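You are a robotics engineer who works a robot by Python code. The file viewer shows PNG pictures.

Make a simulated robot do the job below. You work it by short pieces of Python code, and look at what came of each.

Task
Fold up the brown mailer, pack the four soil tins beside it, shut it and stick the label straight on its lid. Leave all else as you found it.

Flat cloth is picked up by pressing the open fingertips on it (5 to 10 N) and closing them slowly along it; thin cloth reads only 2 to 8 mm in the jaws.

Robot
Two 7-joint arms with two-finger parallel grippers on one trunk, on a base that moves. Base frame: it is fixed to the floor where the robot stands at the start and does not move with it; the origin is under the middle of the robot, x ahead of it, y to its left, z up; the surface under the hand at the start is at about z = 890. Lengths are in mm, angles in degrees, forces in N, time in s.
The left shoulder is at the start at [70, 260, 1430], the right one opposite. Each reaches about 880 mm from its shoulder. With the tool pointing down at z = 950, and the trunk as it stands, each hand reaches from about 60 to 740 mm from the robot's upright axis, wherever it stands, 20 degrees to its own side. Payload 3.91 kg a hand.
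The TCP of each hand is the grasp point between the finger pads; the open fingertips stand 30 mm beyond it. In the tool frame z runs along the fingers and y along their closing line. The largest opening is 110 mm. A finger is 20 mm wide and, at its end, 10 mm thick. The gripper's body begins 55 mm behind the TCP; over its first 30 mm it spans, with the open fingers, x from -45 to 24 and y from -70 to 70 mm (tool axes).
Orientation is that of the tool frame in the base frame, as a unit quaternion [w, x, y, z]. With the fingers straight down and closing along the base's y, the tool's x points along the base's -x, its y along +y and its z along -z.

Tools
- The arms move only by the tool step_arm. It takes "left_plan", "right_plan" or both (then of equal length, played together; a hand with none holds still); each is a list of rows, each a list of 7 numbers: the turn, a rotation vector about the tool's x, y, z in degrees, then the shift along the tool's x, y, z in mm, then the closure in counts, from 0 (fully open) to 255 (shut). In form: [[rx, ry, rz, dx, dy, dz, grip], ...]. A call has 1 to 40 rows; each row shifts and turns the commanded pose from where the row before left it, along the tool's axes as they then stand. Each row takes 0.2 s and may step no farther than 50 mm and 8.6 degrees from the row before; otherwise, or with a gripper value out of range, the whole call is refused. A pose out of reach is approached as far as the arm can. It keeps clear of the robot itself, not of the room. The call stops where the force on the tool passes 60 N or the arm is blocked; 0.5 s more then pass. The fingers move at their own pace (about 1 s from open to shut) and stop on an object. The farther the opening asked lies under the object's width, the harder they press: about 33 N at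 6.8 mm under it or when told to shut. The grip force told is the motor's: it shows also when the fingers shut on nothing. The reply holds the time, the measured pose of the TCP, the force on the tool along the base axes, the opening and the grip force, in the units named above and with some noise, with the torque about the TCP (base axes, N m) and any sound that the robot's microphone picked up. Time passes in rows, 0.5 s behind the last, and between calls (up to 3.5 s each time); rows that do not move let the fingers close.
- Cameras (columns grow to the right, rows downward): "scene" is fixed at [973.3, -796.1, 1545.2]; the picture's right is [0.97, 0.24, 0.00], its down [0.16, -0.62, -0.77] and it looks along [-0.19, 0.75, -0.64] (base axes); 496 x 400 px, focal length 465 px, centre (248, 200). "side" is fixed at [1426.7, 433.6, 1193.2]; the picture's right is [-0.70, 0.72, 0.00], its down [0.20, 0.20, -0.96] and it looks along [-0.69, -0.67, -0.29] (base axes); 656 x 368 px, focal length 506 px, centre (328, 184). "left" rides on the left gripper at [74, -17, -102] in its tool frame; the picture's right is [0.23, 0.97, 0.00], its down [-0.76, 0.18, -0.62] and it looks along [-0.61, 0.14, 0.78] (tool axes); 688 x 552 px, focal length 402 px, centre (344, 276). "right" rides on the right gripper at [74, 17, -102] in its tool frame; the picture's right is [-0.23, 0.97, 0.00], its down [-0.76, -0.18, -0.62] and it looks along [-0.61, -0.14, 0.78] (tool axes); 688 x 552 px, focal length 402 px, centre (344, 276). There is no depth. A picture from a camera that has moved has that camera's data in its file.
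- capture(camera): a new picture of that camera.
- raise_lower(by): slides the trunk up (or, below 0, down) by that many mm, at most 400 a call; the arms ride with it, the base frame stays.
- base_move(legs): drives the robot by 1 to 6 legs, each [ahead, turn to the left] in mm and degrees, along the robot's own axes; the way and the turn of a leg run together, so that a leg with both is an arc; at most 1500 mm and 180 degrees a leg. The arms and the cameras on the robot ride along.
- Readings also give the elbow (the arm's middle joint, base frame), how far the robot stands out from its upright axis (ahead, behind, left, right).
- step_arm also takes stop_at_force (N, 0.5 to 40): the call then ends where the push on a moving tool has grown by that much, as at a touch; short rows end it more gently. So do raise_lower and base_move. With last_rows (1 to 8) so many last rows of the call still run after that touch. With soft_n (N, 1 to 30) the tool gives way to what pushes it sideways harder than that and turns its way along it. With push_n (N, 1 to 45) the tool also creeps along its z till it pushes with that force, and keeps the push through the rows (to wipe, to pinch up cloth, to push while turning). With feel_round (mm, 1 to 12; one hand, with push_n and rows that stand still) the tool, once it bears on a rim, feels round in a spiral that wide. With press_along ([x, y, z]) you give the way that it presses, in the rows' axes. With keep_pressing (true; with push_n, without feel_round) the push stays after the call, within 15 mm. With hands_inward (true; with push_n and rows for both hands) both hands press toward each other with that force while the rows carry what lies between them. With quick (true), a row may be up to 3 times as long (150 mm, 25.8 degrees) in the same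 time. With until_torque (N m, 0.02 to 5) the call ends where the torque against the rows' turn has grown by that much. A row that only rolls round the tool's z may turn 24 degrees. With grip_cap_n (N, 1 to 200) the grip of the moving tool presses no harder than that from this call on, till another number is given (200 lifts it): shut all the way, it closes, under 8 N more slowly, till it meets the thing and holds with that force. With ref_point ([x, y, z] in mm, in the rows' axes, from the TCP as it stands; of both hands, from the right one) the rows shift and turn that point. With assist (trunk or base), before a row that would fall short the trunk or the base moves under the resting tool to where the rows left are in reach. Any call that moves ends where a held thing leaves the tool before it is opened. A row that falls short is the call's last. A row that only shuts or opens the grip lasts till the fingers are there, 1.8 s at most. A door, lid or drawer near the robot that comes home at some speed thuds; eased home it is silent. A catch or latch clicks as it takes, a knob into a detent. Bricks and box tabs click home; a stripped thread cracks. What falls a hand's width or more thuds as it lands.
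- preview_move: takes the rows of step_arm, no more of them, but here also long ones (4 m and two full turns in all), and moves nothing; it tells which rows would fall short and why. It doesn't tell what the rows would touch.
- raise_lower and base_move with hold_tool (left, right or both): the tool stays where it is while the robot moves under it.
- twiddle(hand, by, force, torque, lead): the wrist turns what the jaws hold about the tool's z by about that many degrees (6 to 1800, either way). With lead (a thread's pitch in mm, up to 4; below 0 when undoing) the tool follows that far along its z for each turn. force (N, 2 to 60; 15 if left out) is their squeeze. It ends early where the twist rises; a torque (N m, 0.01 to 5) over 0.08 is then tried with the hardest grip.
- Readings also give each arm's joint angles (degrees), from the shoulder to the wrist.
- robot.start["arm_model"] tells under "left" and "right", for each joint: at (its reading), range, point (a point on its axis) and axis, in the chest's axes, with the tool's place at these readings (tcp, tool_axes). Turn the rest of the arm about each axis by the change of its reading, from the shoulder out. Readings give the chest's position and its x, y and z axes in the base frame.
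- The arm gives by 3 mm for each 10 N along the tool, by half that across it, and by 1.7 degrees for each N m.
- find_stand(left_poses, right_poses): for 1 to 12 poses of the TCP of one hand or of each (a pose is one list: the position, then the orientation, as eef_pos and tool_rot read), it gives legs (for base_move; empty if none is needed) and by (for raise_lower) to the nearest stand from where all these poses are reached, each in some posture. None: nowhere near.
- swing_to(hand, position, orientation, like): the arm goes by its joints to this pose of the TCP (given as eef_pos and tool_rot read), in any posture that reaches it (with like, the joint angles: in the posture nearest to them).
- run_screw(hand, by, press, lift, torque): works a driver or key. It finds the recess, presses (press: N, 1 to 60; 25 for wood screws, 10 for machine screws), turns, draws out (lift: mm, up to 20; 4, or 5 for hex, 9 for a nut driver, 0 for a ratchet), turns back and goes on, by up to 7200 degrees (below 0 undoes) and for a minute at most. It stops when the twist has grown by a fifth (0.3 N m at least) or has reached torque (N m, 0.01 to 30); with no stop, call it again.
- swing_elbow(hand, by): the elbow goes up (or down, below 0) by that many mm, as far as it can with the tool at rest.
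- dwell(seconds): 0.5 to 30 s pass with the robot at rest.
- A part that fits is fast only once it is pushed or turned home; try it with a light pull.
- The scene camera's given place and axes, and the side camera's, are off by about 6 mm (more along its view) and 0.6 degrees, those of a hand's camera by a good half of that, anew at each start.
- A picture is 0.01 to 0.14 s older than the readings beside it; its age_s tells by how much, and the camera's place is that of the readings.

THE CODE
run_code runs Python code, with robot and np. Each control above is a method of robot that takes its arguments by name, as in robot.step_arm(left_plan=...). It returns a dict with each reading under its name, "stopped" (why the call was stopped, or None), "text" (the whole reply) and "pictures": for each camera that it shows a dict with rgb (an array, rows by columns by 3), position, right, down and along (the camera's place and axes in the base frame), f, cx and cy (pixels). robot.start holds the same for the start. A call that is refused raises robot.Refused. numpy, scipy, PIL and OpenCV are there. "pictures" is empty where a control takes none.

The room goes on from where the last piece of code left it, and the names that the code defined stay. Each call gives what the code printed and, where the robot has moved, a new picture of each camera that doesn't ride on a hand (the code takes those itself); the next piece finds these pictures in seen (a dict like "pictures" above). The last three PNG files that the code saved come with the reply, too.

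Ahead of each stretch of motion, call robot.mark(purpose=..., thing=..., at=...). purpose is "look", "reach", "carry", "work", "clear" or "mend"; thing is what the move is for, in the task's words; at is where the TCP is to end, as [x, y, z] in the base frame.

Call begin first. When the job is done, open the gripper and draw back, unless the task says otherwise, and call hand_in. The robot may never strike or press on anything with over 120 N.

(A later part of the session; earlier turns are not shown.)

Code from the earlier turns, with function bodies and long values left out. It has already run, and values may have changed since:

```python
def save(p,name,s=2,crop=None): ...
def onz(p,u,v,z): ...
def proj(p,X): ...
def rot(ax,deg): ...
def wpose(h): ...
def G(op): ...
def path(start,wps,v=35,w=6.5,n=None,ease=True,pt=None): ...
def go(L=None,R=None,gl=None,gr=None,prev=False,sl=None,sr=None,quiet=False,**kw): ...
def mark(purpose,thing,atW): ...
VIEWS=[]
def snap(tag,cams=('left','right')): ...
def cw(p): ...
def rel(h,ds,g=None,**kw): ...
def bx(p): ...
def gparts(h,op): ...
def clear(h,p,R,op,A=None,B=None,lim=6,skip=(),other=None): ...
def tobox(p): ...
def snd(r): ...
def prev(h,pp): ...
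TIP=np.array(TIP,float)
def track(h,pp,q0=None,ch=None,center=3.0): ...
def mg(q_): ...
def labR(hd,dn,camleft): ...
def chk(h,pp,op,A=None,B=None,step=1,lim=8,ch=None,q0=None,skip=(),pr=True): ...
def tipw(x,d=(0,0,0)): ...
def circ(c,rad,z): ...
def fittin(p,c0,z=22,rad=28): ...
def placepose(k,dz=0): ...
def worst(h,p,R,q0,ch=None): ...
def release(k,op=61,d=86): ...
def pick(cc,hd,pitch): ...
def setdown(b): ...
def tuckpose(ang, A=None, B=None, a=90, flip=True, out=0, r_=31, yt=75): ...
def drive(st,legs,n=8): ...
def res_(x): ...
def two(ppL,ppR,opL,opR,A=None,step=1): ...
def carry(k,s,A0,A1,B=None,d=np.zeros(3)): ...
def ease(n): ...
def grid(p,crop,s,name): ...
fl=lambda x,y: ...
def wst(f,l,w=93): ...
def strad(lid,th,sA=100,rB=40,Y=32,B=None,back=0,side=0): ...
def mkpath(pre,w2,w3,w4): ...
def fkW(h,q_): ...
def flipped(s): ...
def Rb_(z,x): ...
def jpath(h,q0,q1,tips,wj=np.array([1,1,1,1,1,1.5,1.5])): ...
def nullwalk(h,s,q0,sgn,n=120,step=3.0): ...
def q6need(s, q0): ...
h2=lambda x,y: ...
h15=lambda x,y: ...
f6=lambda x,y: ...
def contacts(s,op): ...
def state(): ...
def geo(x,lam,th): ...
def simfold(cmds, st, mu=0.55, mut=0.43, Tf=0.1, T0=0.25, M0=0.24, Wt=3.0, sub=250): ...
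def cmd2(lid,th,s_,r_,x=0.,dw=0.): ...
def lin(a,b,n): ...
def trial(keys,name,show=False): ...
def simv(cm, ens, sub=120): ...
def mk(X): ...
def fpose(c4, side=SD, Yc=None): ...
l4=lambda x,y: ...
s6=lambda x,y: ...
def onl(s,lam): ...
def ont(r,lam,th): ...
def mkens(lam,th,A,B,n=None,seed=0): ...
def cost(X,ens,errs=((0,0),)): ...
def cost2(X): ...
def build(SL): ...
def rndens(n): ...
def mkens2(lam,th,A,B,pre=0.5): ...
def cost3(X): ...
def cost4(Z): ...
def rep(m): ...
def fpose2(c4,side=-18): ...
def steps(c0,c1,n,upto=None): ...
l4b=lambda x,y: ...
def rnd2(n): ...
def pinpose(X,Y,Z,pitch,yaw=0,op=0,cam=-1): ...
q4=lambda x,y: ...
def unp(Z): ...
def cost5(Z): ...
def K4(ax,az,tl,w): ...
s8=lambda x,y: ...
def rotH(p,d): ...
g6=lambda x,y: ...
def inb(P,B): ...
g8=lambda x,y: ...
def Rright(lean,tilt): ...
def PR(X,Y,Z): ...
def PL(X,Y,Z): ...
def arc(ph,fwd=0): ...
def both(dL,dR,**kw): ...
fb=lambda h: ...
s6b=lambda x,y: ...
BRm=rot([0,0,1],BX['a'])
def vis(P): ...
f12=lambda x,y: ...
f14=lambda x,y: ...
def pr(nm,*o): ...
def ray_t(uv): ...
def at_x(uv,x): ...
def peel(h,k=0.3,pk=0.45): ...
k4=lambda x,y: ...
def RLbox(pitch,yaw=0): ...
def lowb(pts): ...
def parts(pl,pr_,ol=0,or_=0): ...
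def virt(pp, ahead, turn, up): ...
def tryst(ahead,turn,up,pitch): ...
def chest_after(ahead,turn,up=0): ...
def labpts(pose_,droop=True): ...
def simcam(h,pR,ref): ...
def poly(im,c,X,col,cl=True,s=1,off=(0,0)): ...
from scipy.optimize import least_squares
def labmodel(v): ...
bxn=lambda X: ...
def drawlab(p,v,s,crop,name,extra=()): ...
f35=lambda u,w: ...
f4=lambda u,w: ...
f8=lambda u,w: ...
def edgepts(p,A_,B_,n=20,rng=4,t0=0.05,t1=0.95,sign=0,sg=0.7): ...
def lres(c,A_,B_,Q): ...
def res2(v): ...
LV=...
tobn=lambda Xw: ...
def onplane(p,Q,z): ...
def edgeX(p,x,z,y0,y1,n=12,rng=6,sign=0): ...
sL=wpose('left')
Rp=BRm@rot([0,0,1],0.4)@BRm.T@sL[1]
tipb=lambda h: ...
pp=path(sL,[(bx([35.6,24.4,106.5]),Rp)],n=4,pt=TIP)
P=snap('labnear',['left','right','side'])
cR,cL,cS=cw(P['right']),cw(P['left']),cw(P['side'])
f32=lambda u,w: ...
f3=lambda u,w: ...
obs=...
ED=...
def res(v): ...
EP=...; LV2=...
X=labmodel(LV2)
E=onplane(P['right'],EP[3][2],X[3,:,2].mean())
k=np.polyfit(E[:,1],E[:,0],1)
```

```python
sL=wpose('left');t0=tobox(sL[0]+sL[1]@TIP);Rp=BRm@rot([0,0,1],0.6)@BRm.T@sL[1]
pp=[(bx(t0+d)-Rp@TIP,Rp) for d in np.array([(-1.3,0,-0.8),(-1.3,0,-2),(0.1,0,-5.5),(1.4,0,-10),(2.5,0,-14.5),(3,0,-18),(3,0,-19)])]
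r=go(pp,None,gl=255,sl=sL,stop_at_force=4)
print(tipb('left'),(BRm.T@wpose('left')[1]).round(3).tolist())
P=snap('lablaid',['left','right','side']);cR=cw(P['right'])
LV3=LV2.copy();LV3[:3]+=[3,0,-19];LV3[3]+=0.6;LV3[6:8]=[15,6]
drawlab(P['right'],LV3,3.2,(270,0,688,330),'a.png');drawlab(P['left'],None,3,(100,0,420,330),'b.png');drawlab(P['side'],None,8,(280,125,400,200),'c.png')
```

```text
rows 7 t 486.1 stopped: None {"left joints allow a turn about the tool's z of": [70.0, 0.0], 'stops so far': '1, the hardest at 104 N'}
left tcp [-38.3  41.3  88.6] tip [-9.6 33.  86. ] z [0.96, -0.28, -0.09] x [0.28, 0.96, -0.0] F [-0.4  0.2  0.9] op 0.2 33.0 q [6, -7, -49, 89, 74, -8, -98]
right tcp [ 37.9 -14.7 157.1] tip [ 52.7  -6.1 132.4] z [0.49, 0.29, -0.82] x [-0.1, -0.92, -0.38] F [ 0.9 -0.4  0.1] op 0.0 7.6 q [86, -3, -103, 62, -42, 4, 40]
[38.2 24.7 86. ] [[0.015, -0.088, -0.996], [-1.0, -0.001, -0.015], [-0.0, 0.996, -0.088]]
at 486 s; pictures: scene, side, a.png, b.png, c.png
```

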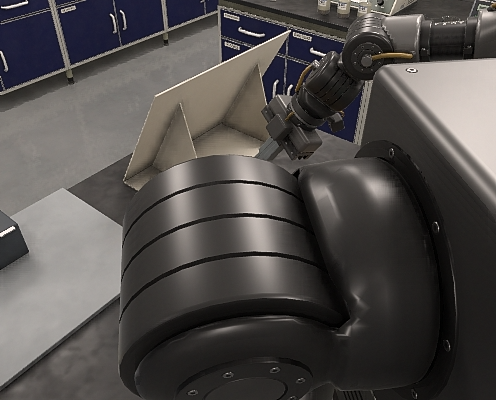

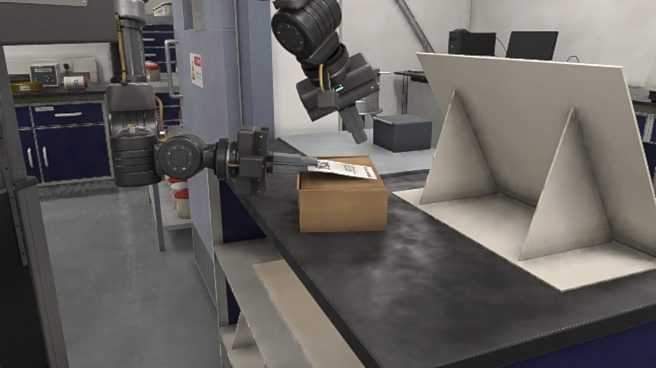

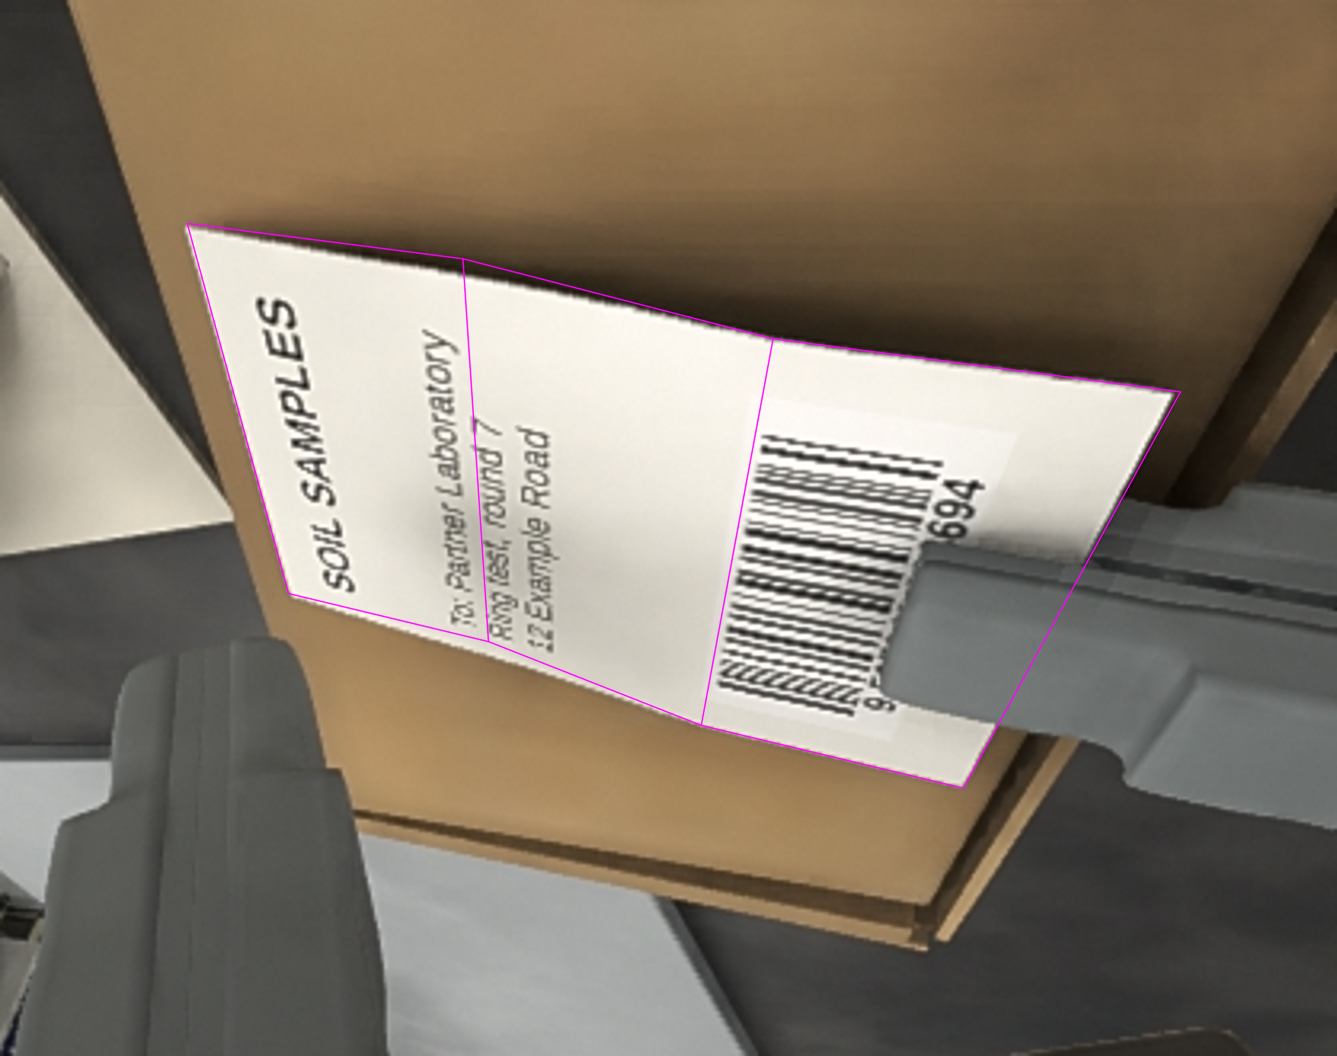

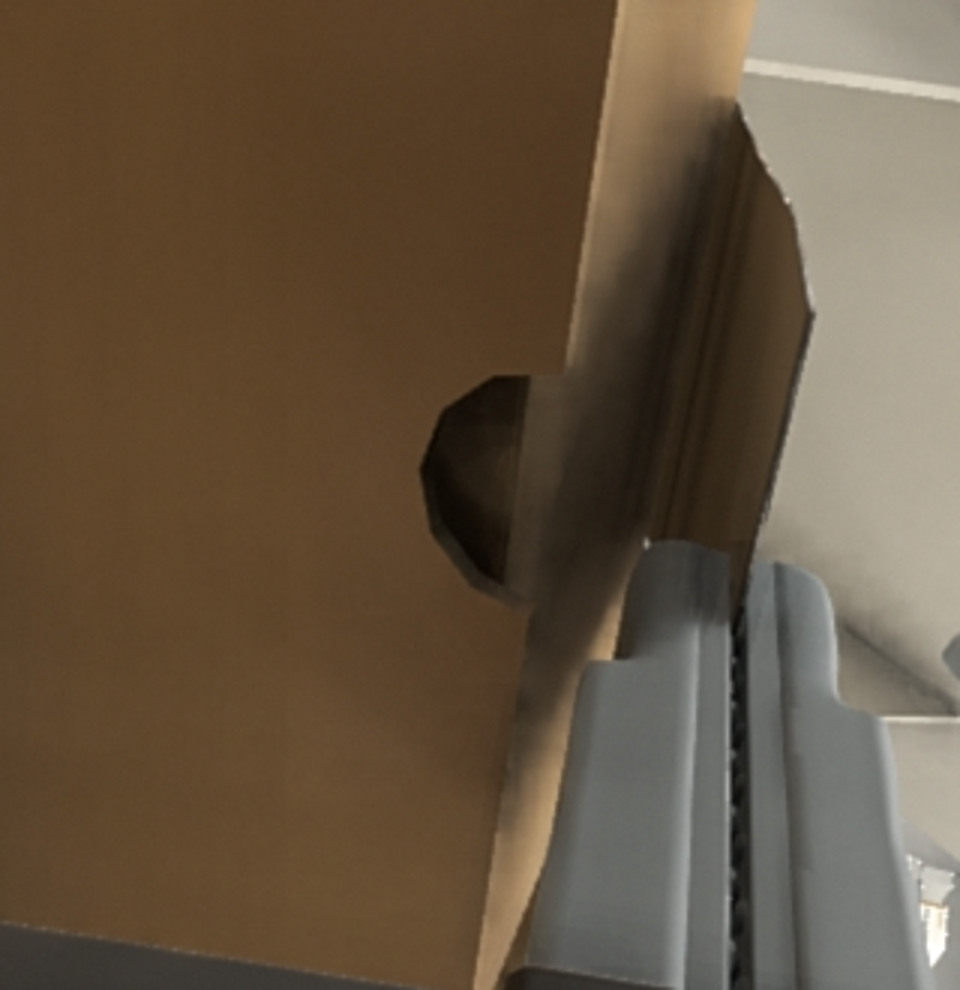

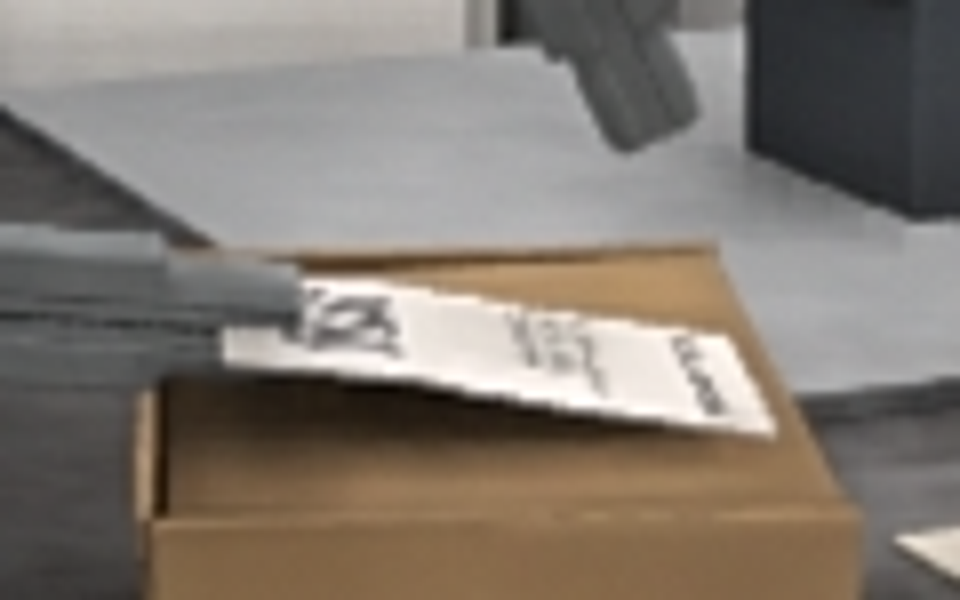

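```python
LV3[6:8]=[11.5,9.5]
def res3(v):
    X=labmodel(v);return np.concatenate([lres(cR,X[a],X[b],Q) for a,b,Q in EP]+[[(v[8]-74.4)*3,(v[9]-113.5)*3,(X[3,0,2]-69.8)*3,(X[3,1,2]-69.8)*3,(v[5]-5.2)*1]])
for it in range(3):
    X=labmodel(LV3);EP=[(a,b,edgepts(P['right'],X[a],X[b],15,4,t0_,t1)) for a,b,t0_,t1 in ED]
    LV3=least_squares(res3,LV3,loss='soft_l1').x
X=labmodel(LV3);print(LV3.round(1));print(X.round(1).reshape(4,6))
print([(len(Q),float(lres(cR,X[a],X[b],Q).mean().round(1)),float(lres(cR,X[a],X[b],Q).std().round(1))) for a,b,Q in EP])
edgeX(P['right'],-64,70,-30,92,n=25,rng=3);edgeX(P['right'],64.4,65.5,45,85,rng=4)
E=onplane(P['right'],EP[3][2],69.8);k=np.polyfit(E[:,1],E[:,0],1);print('far edge',np.polyval(k,20).round(1),-np.degrees(np.arctan(k[0])).round(2))
sR=wpose('right');RR=sR[1]
F_=np.vstack([v for k,v in gparts('right',0).items() if k[0]=='f']);Fb=(F_-TIP)@(BRm.T@RR).T;i=Fb[:,2].argmin();print('lowest finger point',Fb[i].round(1),F_[i])
for x in (-46,-8,28):
    pp=path(sR,[(bx([x,13,90]),RR),(bx([x,13,70]),RR)],pt=TIP);prev('right',pp);q=track('right',pp)[-1][0];print(q.round(),mg(q).min().round(),parts(wpose('left'),pp[-1]),clear('right',*pp[-1],0,skip=('lid',)))
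```

```text
[ 53.7  20.7  86.6   0.1  -0.5   5.4  11.5   8.9  74.8 112.8]
[[ 53.8 -16.7  86.9  53.7  58.1  86.2]
 [ 16.4 -16.8  83.3  16.2  58.   82.7]
 [-20.5 -16.9  75.8 -20.6  57.9  75.2]
 [-57.6 -17.1  70.  -57.8  57.8  69.3]]
[(15, -0.3, 0.2), (15, 0.4, 0.3), (15, -0.0, 0.1), (15, -0.1, 0.2), (15, 0.1, 0.1), (15, 0.1, 0.2), (15, -0.1, 0.2), (15, -0.2, 0.3)]
right lablaid X at Y=20: -64.2 yaw -0.00 rms 0.29 23
right lablaid X at Y=20: 64.5 yaw 0.45 rms 0.03 5
far edge -57.6 0.2
lowest finger point [ 6.5  8.6 -7.4] [ 9.5  9.  29.5]
right 3 every row is in reach
[ 73. -12. -89.  42. -47.  -2.  19.] 11.0 [('f+', 'f+', 49), ('f+', 'body', 22), ('f-', 'f+', 53), ('f-', 'body', 31), ('body', 'body', 54)] []
right 3 every row is in reach
[ 71.  -4. -88.  60. -48. -11.  25.] 19.0 [('f+', 'f+', 14), ('f+', 'f-', 30), ('f+', 'body', 11), ('f-', 'f+', 19), ('f-', 'f-', 35), ('f-', 'body', 26), ('body', 'body', 17)] []
right 4 every row is in reach
[ 69.   0. -87.  72. -50. -17.  30.] 23.0 [('f+', 'f+', 0), ('f+', 'f-', 0), ('f+', 'body', 7), ('f-', 'f+', 0), ('f-', 'f-', 2), ('f-', 'body', 23), ('body', 'f+', 40), ('body', 'f-', 54), ('body', 'body', 1), ('body', 'wrist', 54)] []
at 486 s; pictures: scene, side
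```

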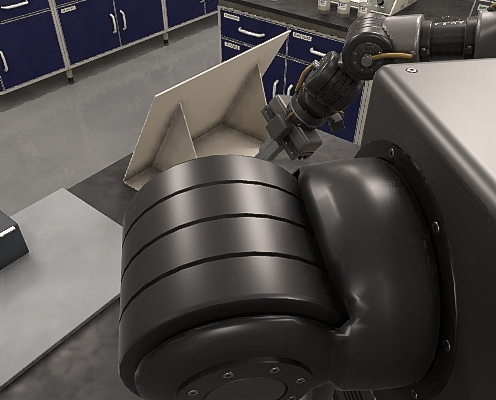

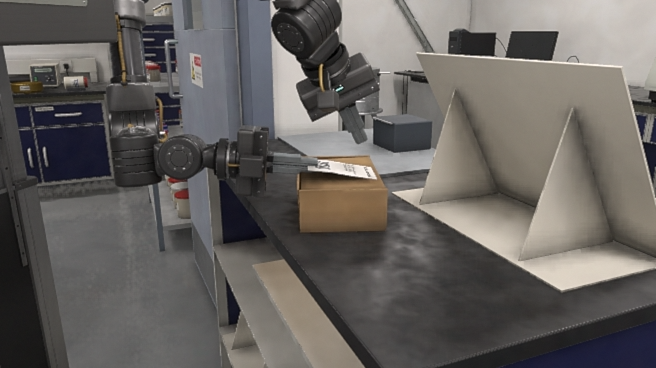

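```python
sR=wpose('right');RR=Rright(-25,-25)
pp=path(sR,[(bx([-44,16,100]),RR),(bx([-45,12.5,83]),RR)],v=18,pt=TIP)
mark('work','label',bx([-45,12.5,75])-RR@TIP)
r=go(None,pp,gr=255,quiet=True);print(tipb('right'),fb('right'))
r=rel('right',[(0,0,0)]*6,255,push_n=12,along=(0,0,-1),keep_pressing=True);snd(r) if False else None
print(r['text'][-400:]);print(tipb('right'),fb('right'),tipb('left'),fb('left'))
P=snap('labpin',['left','right','side'])
save(P['right'],'a.png',1.7);drawlab(P['left'],None,3,(100,0,420,330),'b.png');drawlab(P['side'],None,8,(280,125,400,200),'c.png')
```

```text
rows 5 t 487.6 stopped: None {"right joints allow a turn about the tool's z of": [200.0, -240.0], 'stops so far': '1, the hardest at 104 N'}
[-42.6  13.8  83.8] [-0.4  0.1  0.4]
rows 6 t 489.0 stopped: None {'left_mean force': [-1.63, 1.29, -0.86], 'right_mean force': [1.22, -0.55, 6.8], 'right_still pressing with': 12, "right joints allow a turn about the tool's z of": [200.0, -240.0], 'stops so far': '1, the hardest at 104 N'}
left tcp [-38.   41.7  88.6] tip [-9.3 33.4 86. ] z [0.96, -0.28, -0.09] x [0.28, 0.96, -0.0] F [ 3.6 -1.1 -1.2] op 0.2 33.0 q [7, -7, -49, 89, 73, -8, -98]
right tcp [57.4 12.3 99.3] tip [72.1 21.3 74.8] z [0.49, 0.3, -0.82] x [-0.09, -0.92, -0.39] F [-2.1 -0.5 12.4] op 0.0 7.7 q [79, -11, -106, 48, -38, 7, 35]
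t_elbow: [1166.2, -153.0, 1279.2]
right joints allow a turn about the tool's z of: [200.0, -240.0]
trunk travel left (down, up): [-866.0, 74.0]
robot x, y, heading: [1194.9, -608.1, 113.7]
stands out: [672.0, 284.0, 323.0, 327.0]
chest position: [1195.3, -608.9, 1355.8]
chest axes: [[-0.4027, 0.9153, 0.0008], [-0.9153, -0.4027, 0.0004], [0.0007, -0.0006, 1.0]]
stops so far: 1, the hardest at 104 N
[-43.7  12.3  75.2] [ 1.9  1.1 12.4] [38.  24.3 86. ] [-3.7  0.  -1.2]
at 489 s; pictures: scene, side, a.png, b.png, c.png
```

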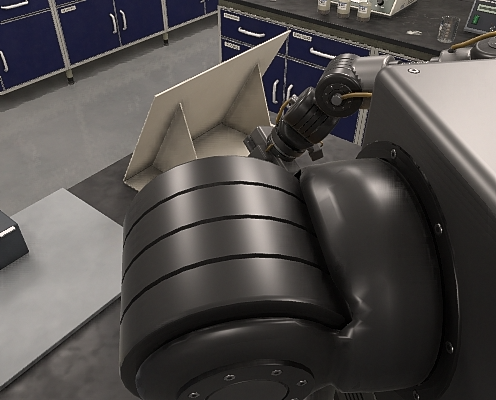

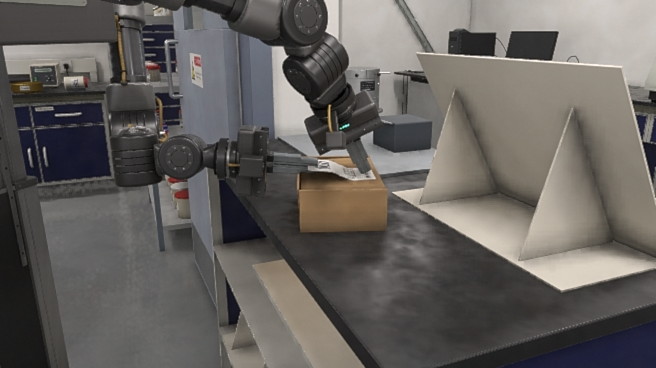

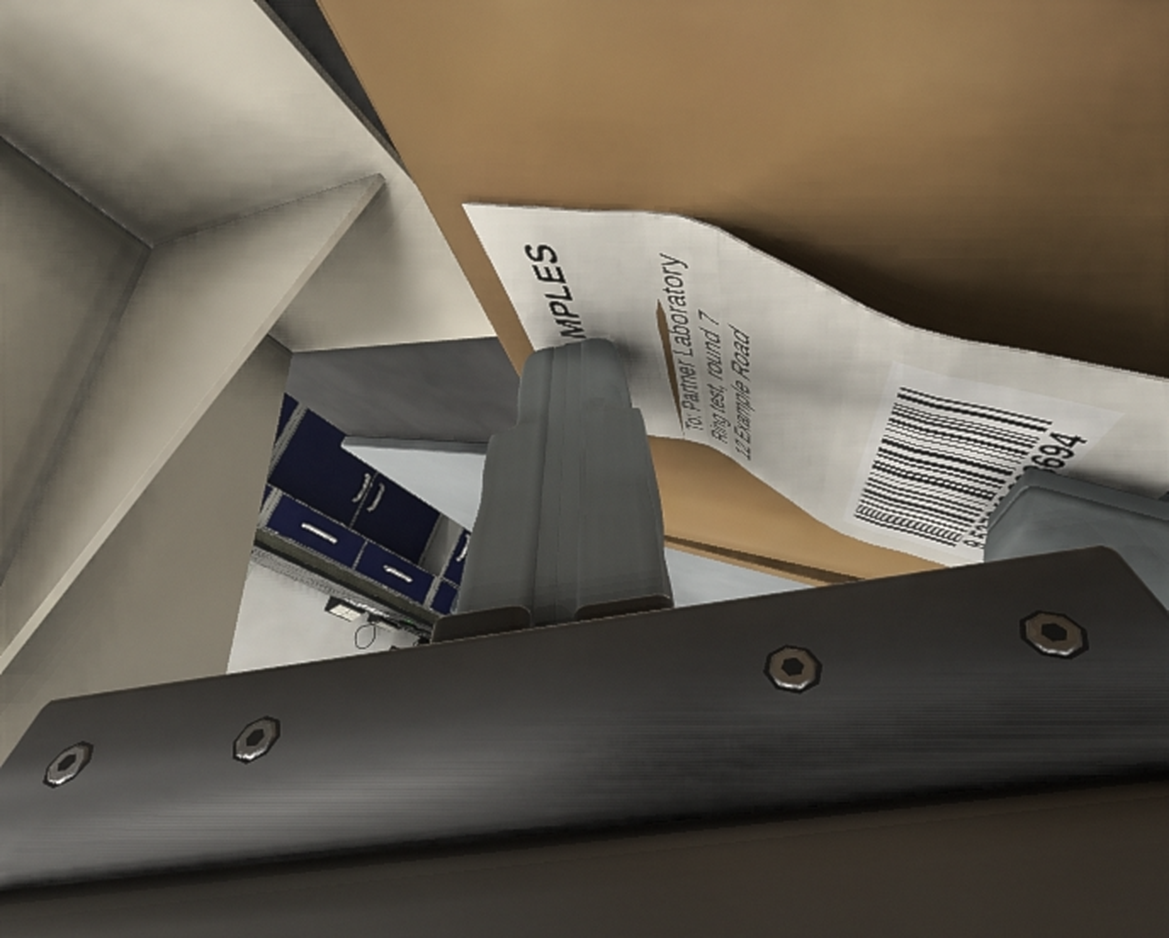

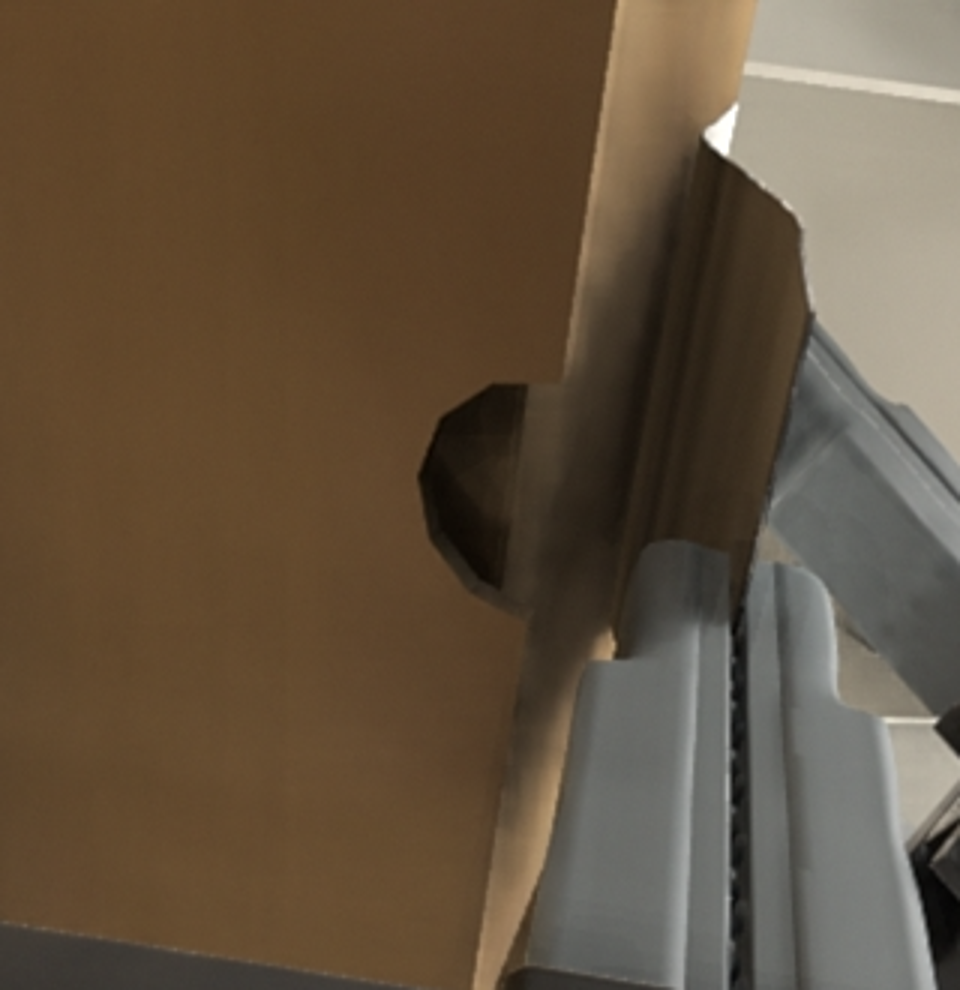

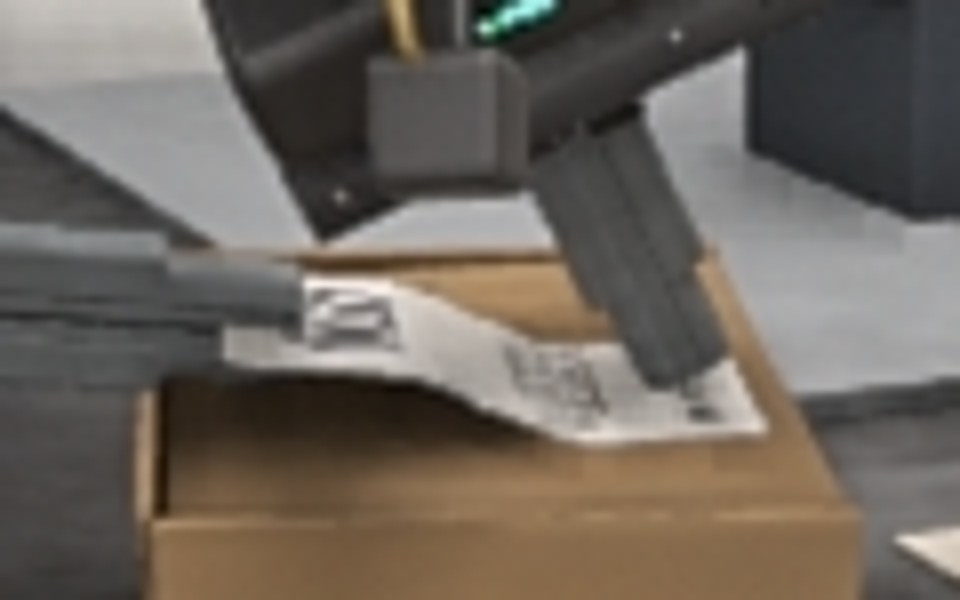

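```python
sL=wpose('left');t0=tobox(sL[0]+sL[1]@TIP);Rp=sL[1]
ds=np.array([(0,0,1),(0,0,2),(1,0,2.5),(5,0,2.5),(10,0,2.5),(15,0,2.5),(20,0,2.5),(25,0,3),(30,0,3),(35,0,3.5),(40,0,4)])
pp=[(bx(t0+d)-Rp@TIP,Rp) for d in ds]
pp2=path(pp[-1],[(bx([92,0,100]),Rp),(bx([90,-100,125]),Rp)],pt=TIP)
prev('left',pp+pp2);chk('left',pp2,[10,20,40,70,100,110,110][:len(pp2)],q0=track('left',pp)[-1][0])
print([clear('left',*p,8,lim=3) for p in pp[1:]])
mark('clear','label',pp[-1][0])
r=go(pp,None,gl=G(8),sl=sL,stop_at_force=7)
print(tipb('right'),fb('right'),tipb('left'),fb('left'))
P=snap('labfree',['left','right','side'])
save(P['right'],'a.png',1.7);drawlab(P['left'],None,3,(100,0,420,330),'b.png');drawlab(P['side'],None,8,(280,125,400,200),'c.png')
```

```text
left 16 every row is in reach
0 [879. 173.  97.] q [-5, -11, -43, 100, 65, 0, -108] e 0.0 arm-box 140 arm-room 317 hand-room 418 []
1 [877. 146. 106.] q [-9, -9, -42, 107, 64, -1, -110] e 0.0 arm-box 149 arm-room 317 hand-room 400 []
2 [870. 117. 114.] q [-11, -7, -41, 113, 63, -3, -112] e 0.0 arm-box 154 arm-room 317 hand-room 378 []
3 [857.  91. 121.] q [-13, -4, -39, 118, 61, -5, -113] e 0.0 arm-box 153 arm-room 317 hand-room 354 []
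4 [844.  72. 125.] q [-14, -1, -37, 121, 60, -7, -112] e 0.0 arm-box 149 arm-room 317 hand-room 333 []
[[], [], [], [], [], [], [], [], [], []]
rows 11 t 492.3 stopped: None {'right_still pressing with': 12, "left joints allow a turn about the tool's z of": [70.0, 0.0], 'stops so far': '1, the hardest at 104 N'}
left tcp [-77.9  52.1  91.6] tip [-49.2  43.8  89. ] z [0.96, -0.28, -0.09] x [0.28, 0.96, 0.0] F [-0.5  0.5  0. ] op 8.5 0.0 q [4, -7, -55, 92, 79, -7, -100]
right tcp [57.2 12.4 99.3] tip [72.  21.3 74.8] z [0.49, 0.3, -0.82] x [-0.09, -0.92, -0.39] F [-1.7 -0.5 11.7] op 0.0 7.7 q [79, -11, -106, 48, -38, 7, 34]
[-43.6  12.3  75.2] [ 1.4  1.  11.7] [79.2 26.  89.1] [ 0.6 -0.4  0. ]
at 492 s; pictures: scene, side, a.png, b.png, c.png
```

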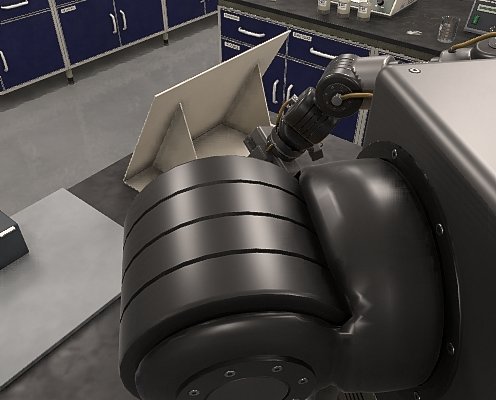

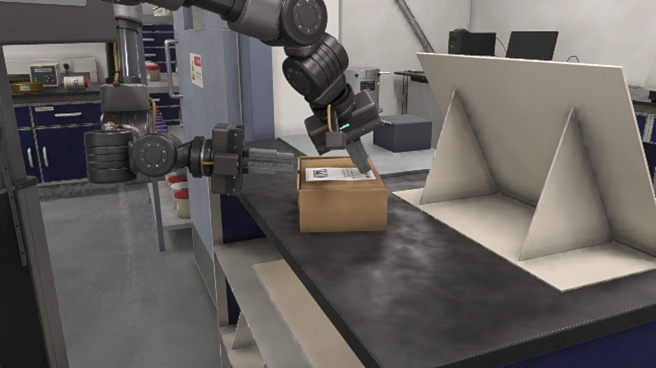

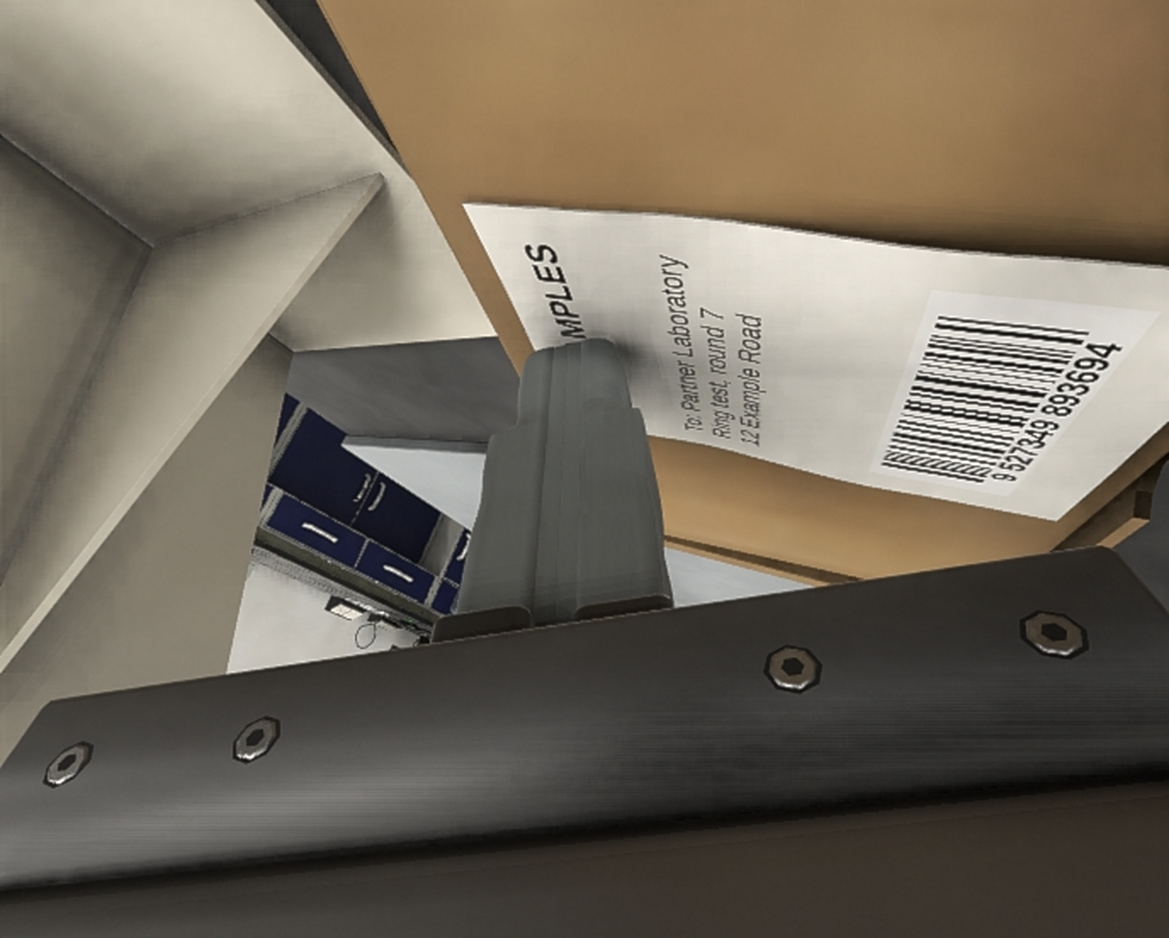

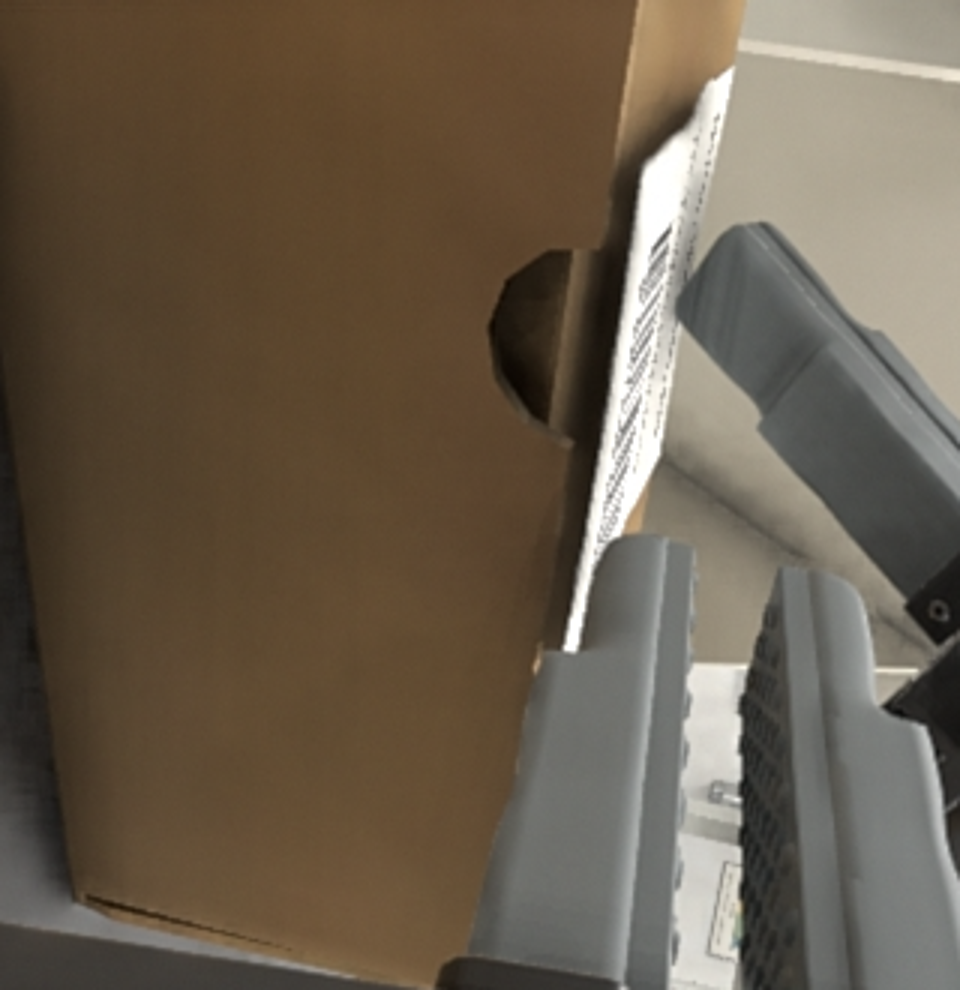

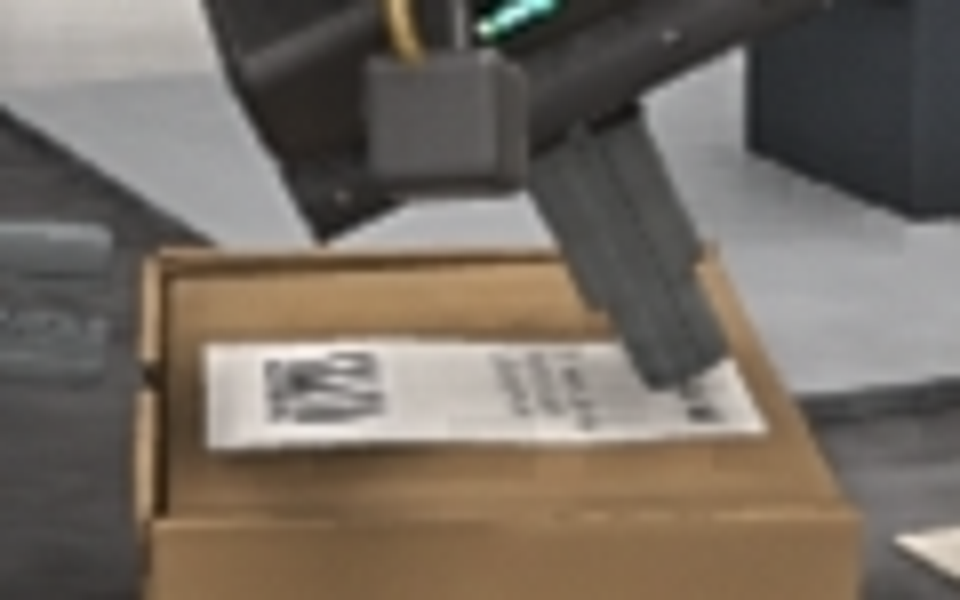

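```python
sL=wpose('left');sR=wpose('right');Rp=sL[1];RR=sR[1]
ppL=path(sL,[(bx([92,0,102]),Rp),(bx([90,-90,128]),Rp)],n=7,pt=TIP)
ppR=path(sR,[(bx([-42,12.3,86]),RR),(bx([-24,12.3,91]),RR),(bx([-6.5,12.3,84]),RR)],n=5,pt=TIP)
ops=[12,20,35,55,80,105,110]
print([clear('left',*p,o,lim=6) for p,o in zip(ppL,ops)]);two(ppL,ppR,40,0)
endR=(bx([34,12.3,72])-RR@TIP,RR);print(parts(ppL[-1],endR,110,0))
mark('work','label',bx([-6.5,12.3,74])-RR@TIP)
r=go(ppL,ppR,gl=[G(o) for o in ops],gr=255,quiet=True);print(tipb('right'),fb('right'),tipb('left'),fb('left'))
if r['stopped'] is None:
    r=rel('right',[(0,0,0)]*8,255,push_n=12,along=(0,0,-1))
    print(tipb('right'),fb('right'))
P=snap('labmid',['left','right','side'])
save(P['right'],'a.png',1.7);save(P['left'],'b.png',1.5);drawlab(P['side'],None,8,(280,125,400,200),'c.png')
```

```text
[[], [], [], [], [], [], []]
hands [39, 42, 46, 59, 72, 85, 96]
[]
rows 7 t 494.6 stopped: None {"left joints allow a turn about the tool's z of": [60.0, -240.0], "right joints allow a turn about the tool's z of": [190.0, -240.0], 'stops so far': '1, the hardest at 104 N'}
[-6.9 14.  79.5] [-0.3 -0.4  1.1] [ 90.1 -91.5 128.4] [ 0.2  0.6 -0.5]
rows 8 t 496.4 stopped: None {'left_mean force': [0.13, -0.15, -0.18], 'right_mean force': [0.89, 0.6, 9.45], "right joints allow a turn about the tool's z of": [190.0, -240.0], 'stops so far': '1, the hardest at 104 N'}
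left tcp [-56.  168.1 130.9] tip [-27.3 159.7 128.3] z [0.96, -0.28, -0.09] x [0.28, 0.96, 0.0] F [ 0.6 -0.5  0. ] op 109.7 0.1 q [-11, 1, -42, 120, 66, -8, -112]
right tcp [19.8 22.6 98.2] tip [34.5 31.6 73.7] z [0.49, 0.3, -0.82] x [-0.09, -0.92, -0.39] F [-1.7 -0.5 12.3] op 0.0 7.4 q [79, -5, -104, 63, -38, -2, 38]
[-4.7 13.5 74.1] [ 1.4  1.  12.3]
at 496 s; pictures: scene, side, a.png, b.png, c.png
```

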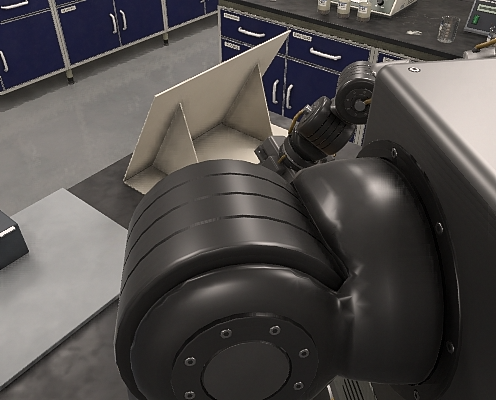

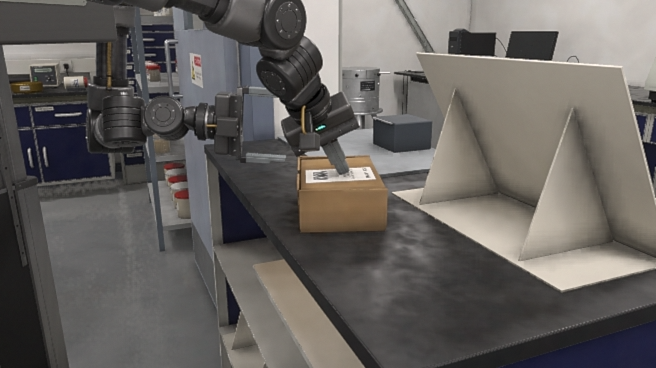

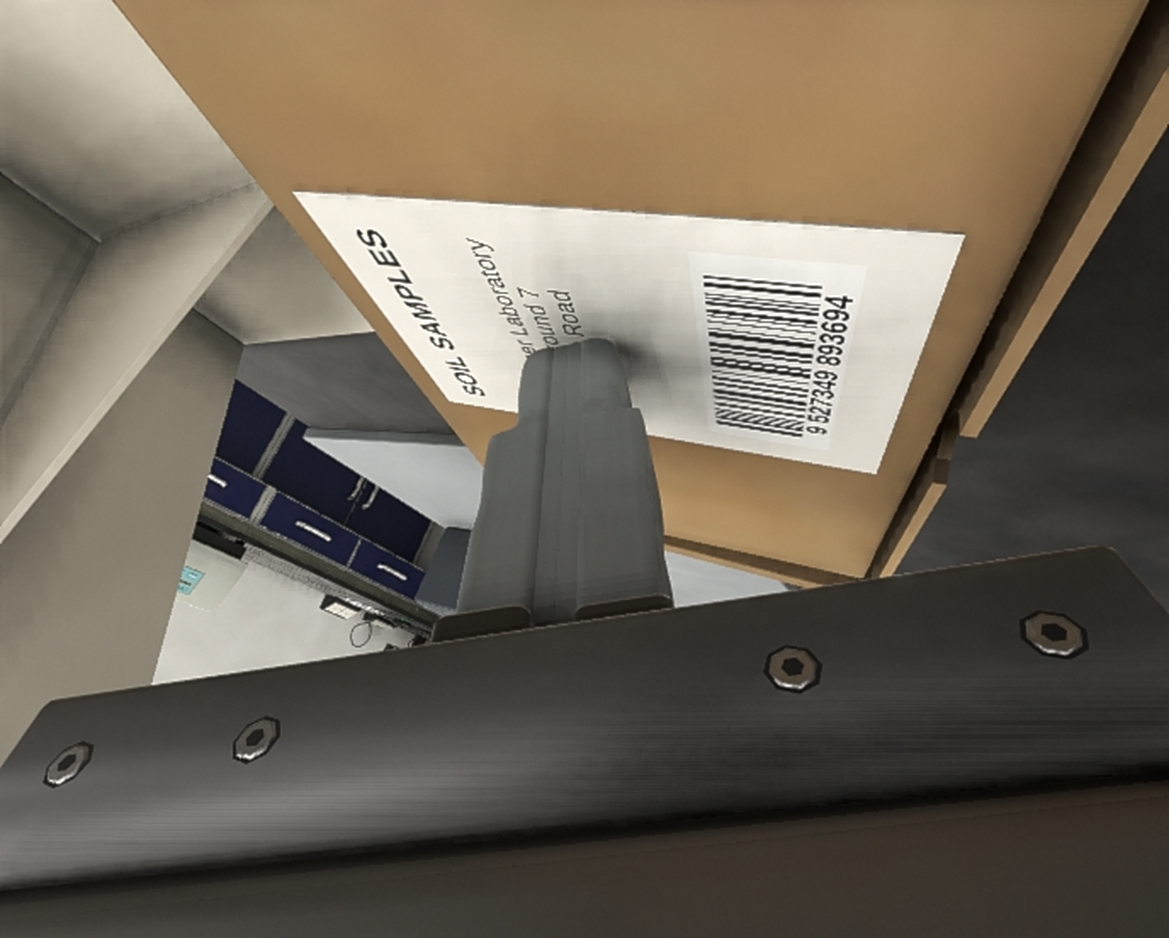

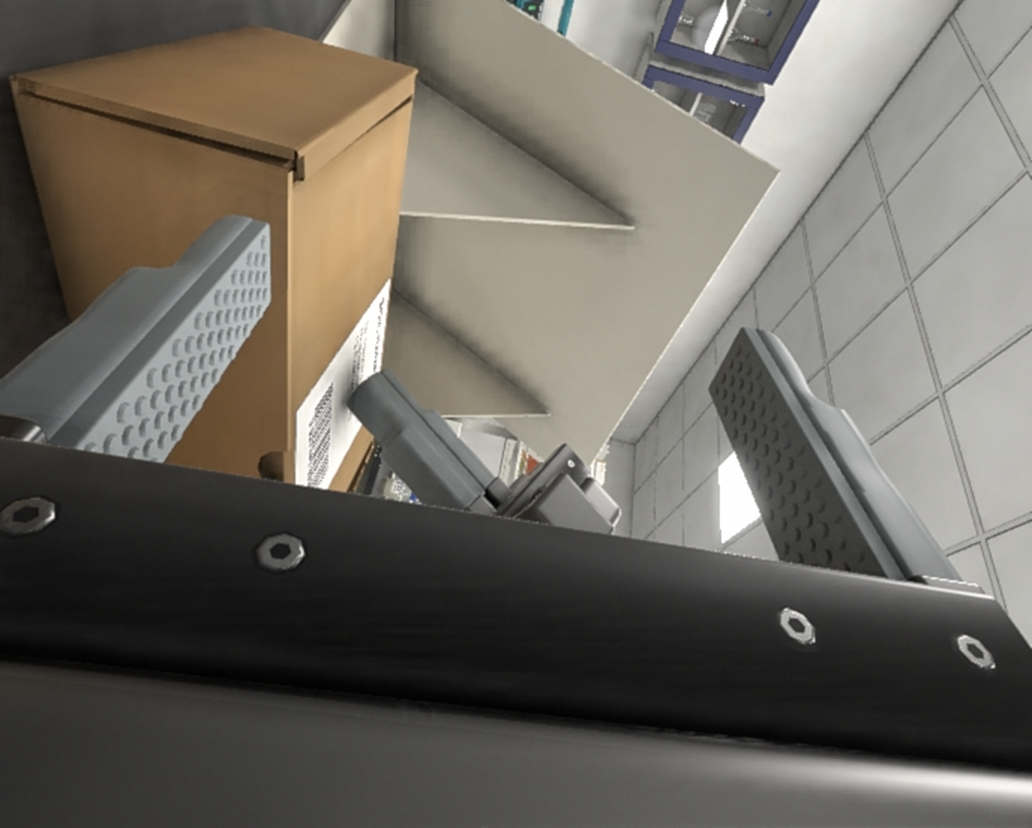

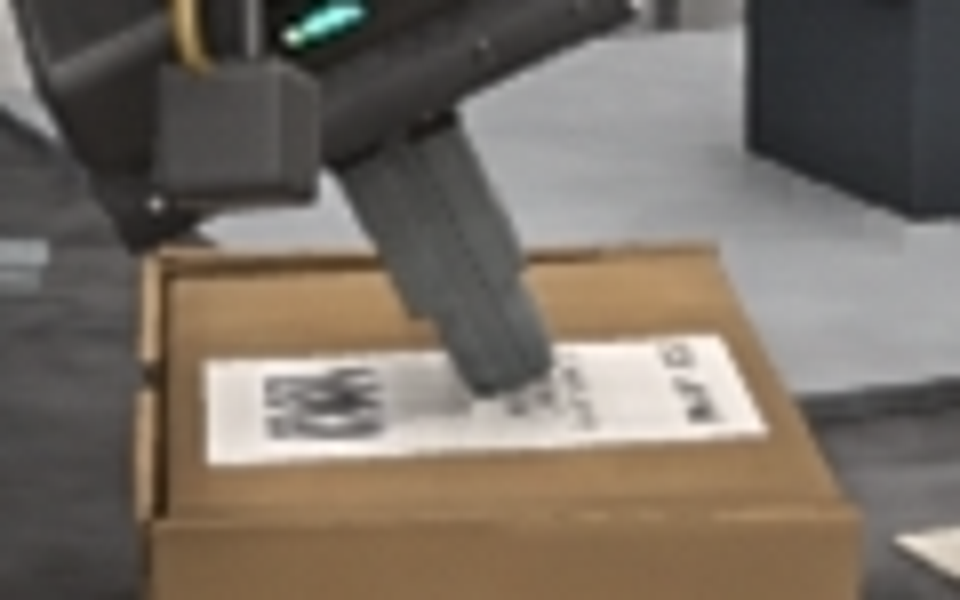

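```python
sR=wpose('right');RR=sR[1]
ppR=path(sR,[(bx([-3,13,85]),RR),(bx([15,13,89.5]),RR),(bx([32,12.5,82.5]),RR)],n=5,pt=TIP)
print(parts(wpose('left'),ppR[-1],110,0),clear('right',ppR[-1][0]-[0,0,12],RR,0,skip=('lid','tuck')))
mark('work','label',bx([33,12.5,72.5])-RR@TIP)
r=go(None,ppR,gr=255,quiet=True);print(tipb('right'),fb('right'))
if r['stopped'] is None:
    r=rel('right',[(0,0,0)]*8,255,push_n=12,along=(0,0,-1))
    print(tipb('right'),fb('right'))
P=snap('labnearpress',['left','right','side'])
save(P['right'],'a.png',1.7);save(P['left'],'b.png',1.5);drawlab(P['side'],None,8,(280,125,400,200),'c.png')
```

```text
[] []
rows 5 t 497.8 stopped: None {"right joints allow a turn about the tool's z of": [180.0, -240.0], 'stops so far': '1, the hardest at 104 N'}
[29.9 13.5 75. ] [-0.1 -0.5 -0.6]
rows 8 t 499.6 stopped: None {'left_mean force': [-0.02, -0.26, -0.14], 'right_mean force': [1.63, 0.11, 9.66], "right joints allow a turn about the tool's z of": [180.0, -240.0], 'stops so far': '1, the hardest at 104 N'}
left tcp [-55.7 169.5 132.2] tip [-27.  161.2 129.6] z [0.96, -0.28, -0.09] x [0.28, 0.96, 0.0] F [-0.3  1.   0.7] op 109.7 0.0 q [-11, 1, -42, 120, 66, -8, -112]
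right tcp [-14.9  33.4  96.3] tip [-0.1 42.4 71.8] z [0.49, 0.3, -0.82] x [-0.09, -0.92, -0.39] F [-1.7 -0.5 11.5] op 0.0 7.5 q [78, 0, -103, 75, -39, -9, 41]
[31.5 13.2 72.2] [ 1.5  1.  11.5]
at 500 s; pictures: scene, side, a.png, b.png, c.png
```

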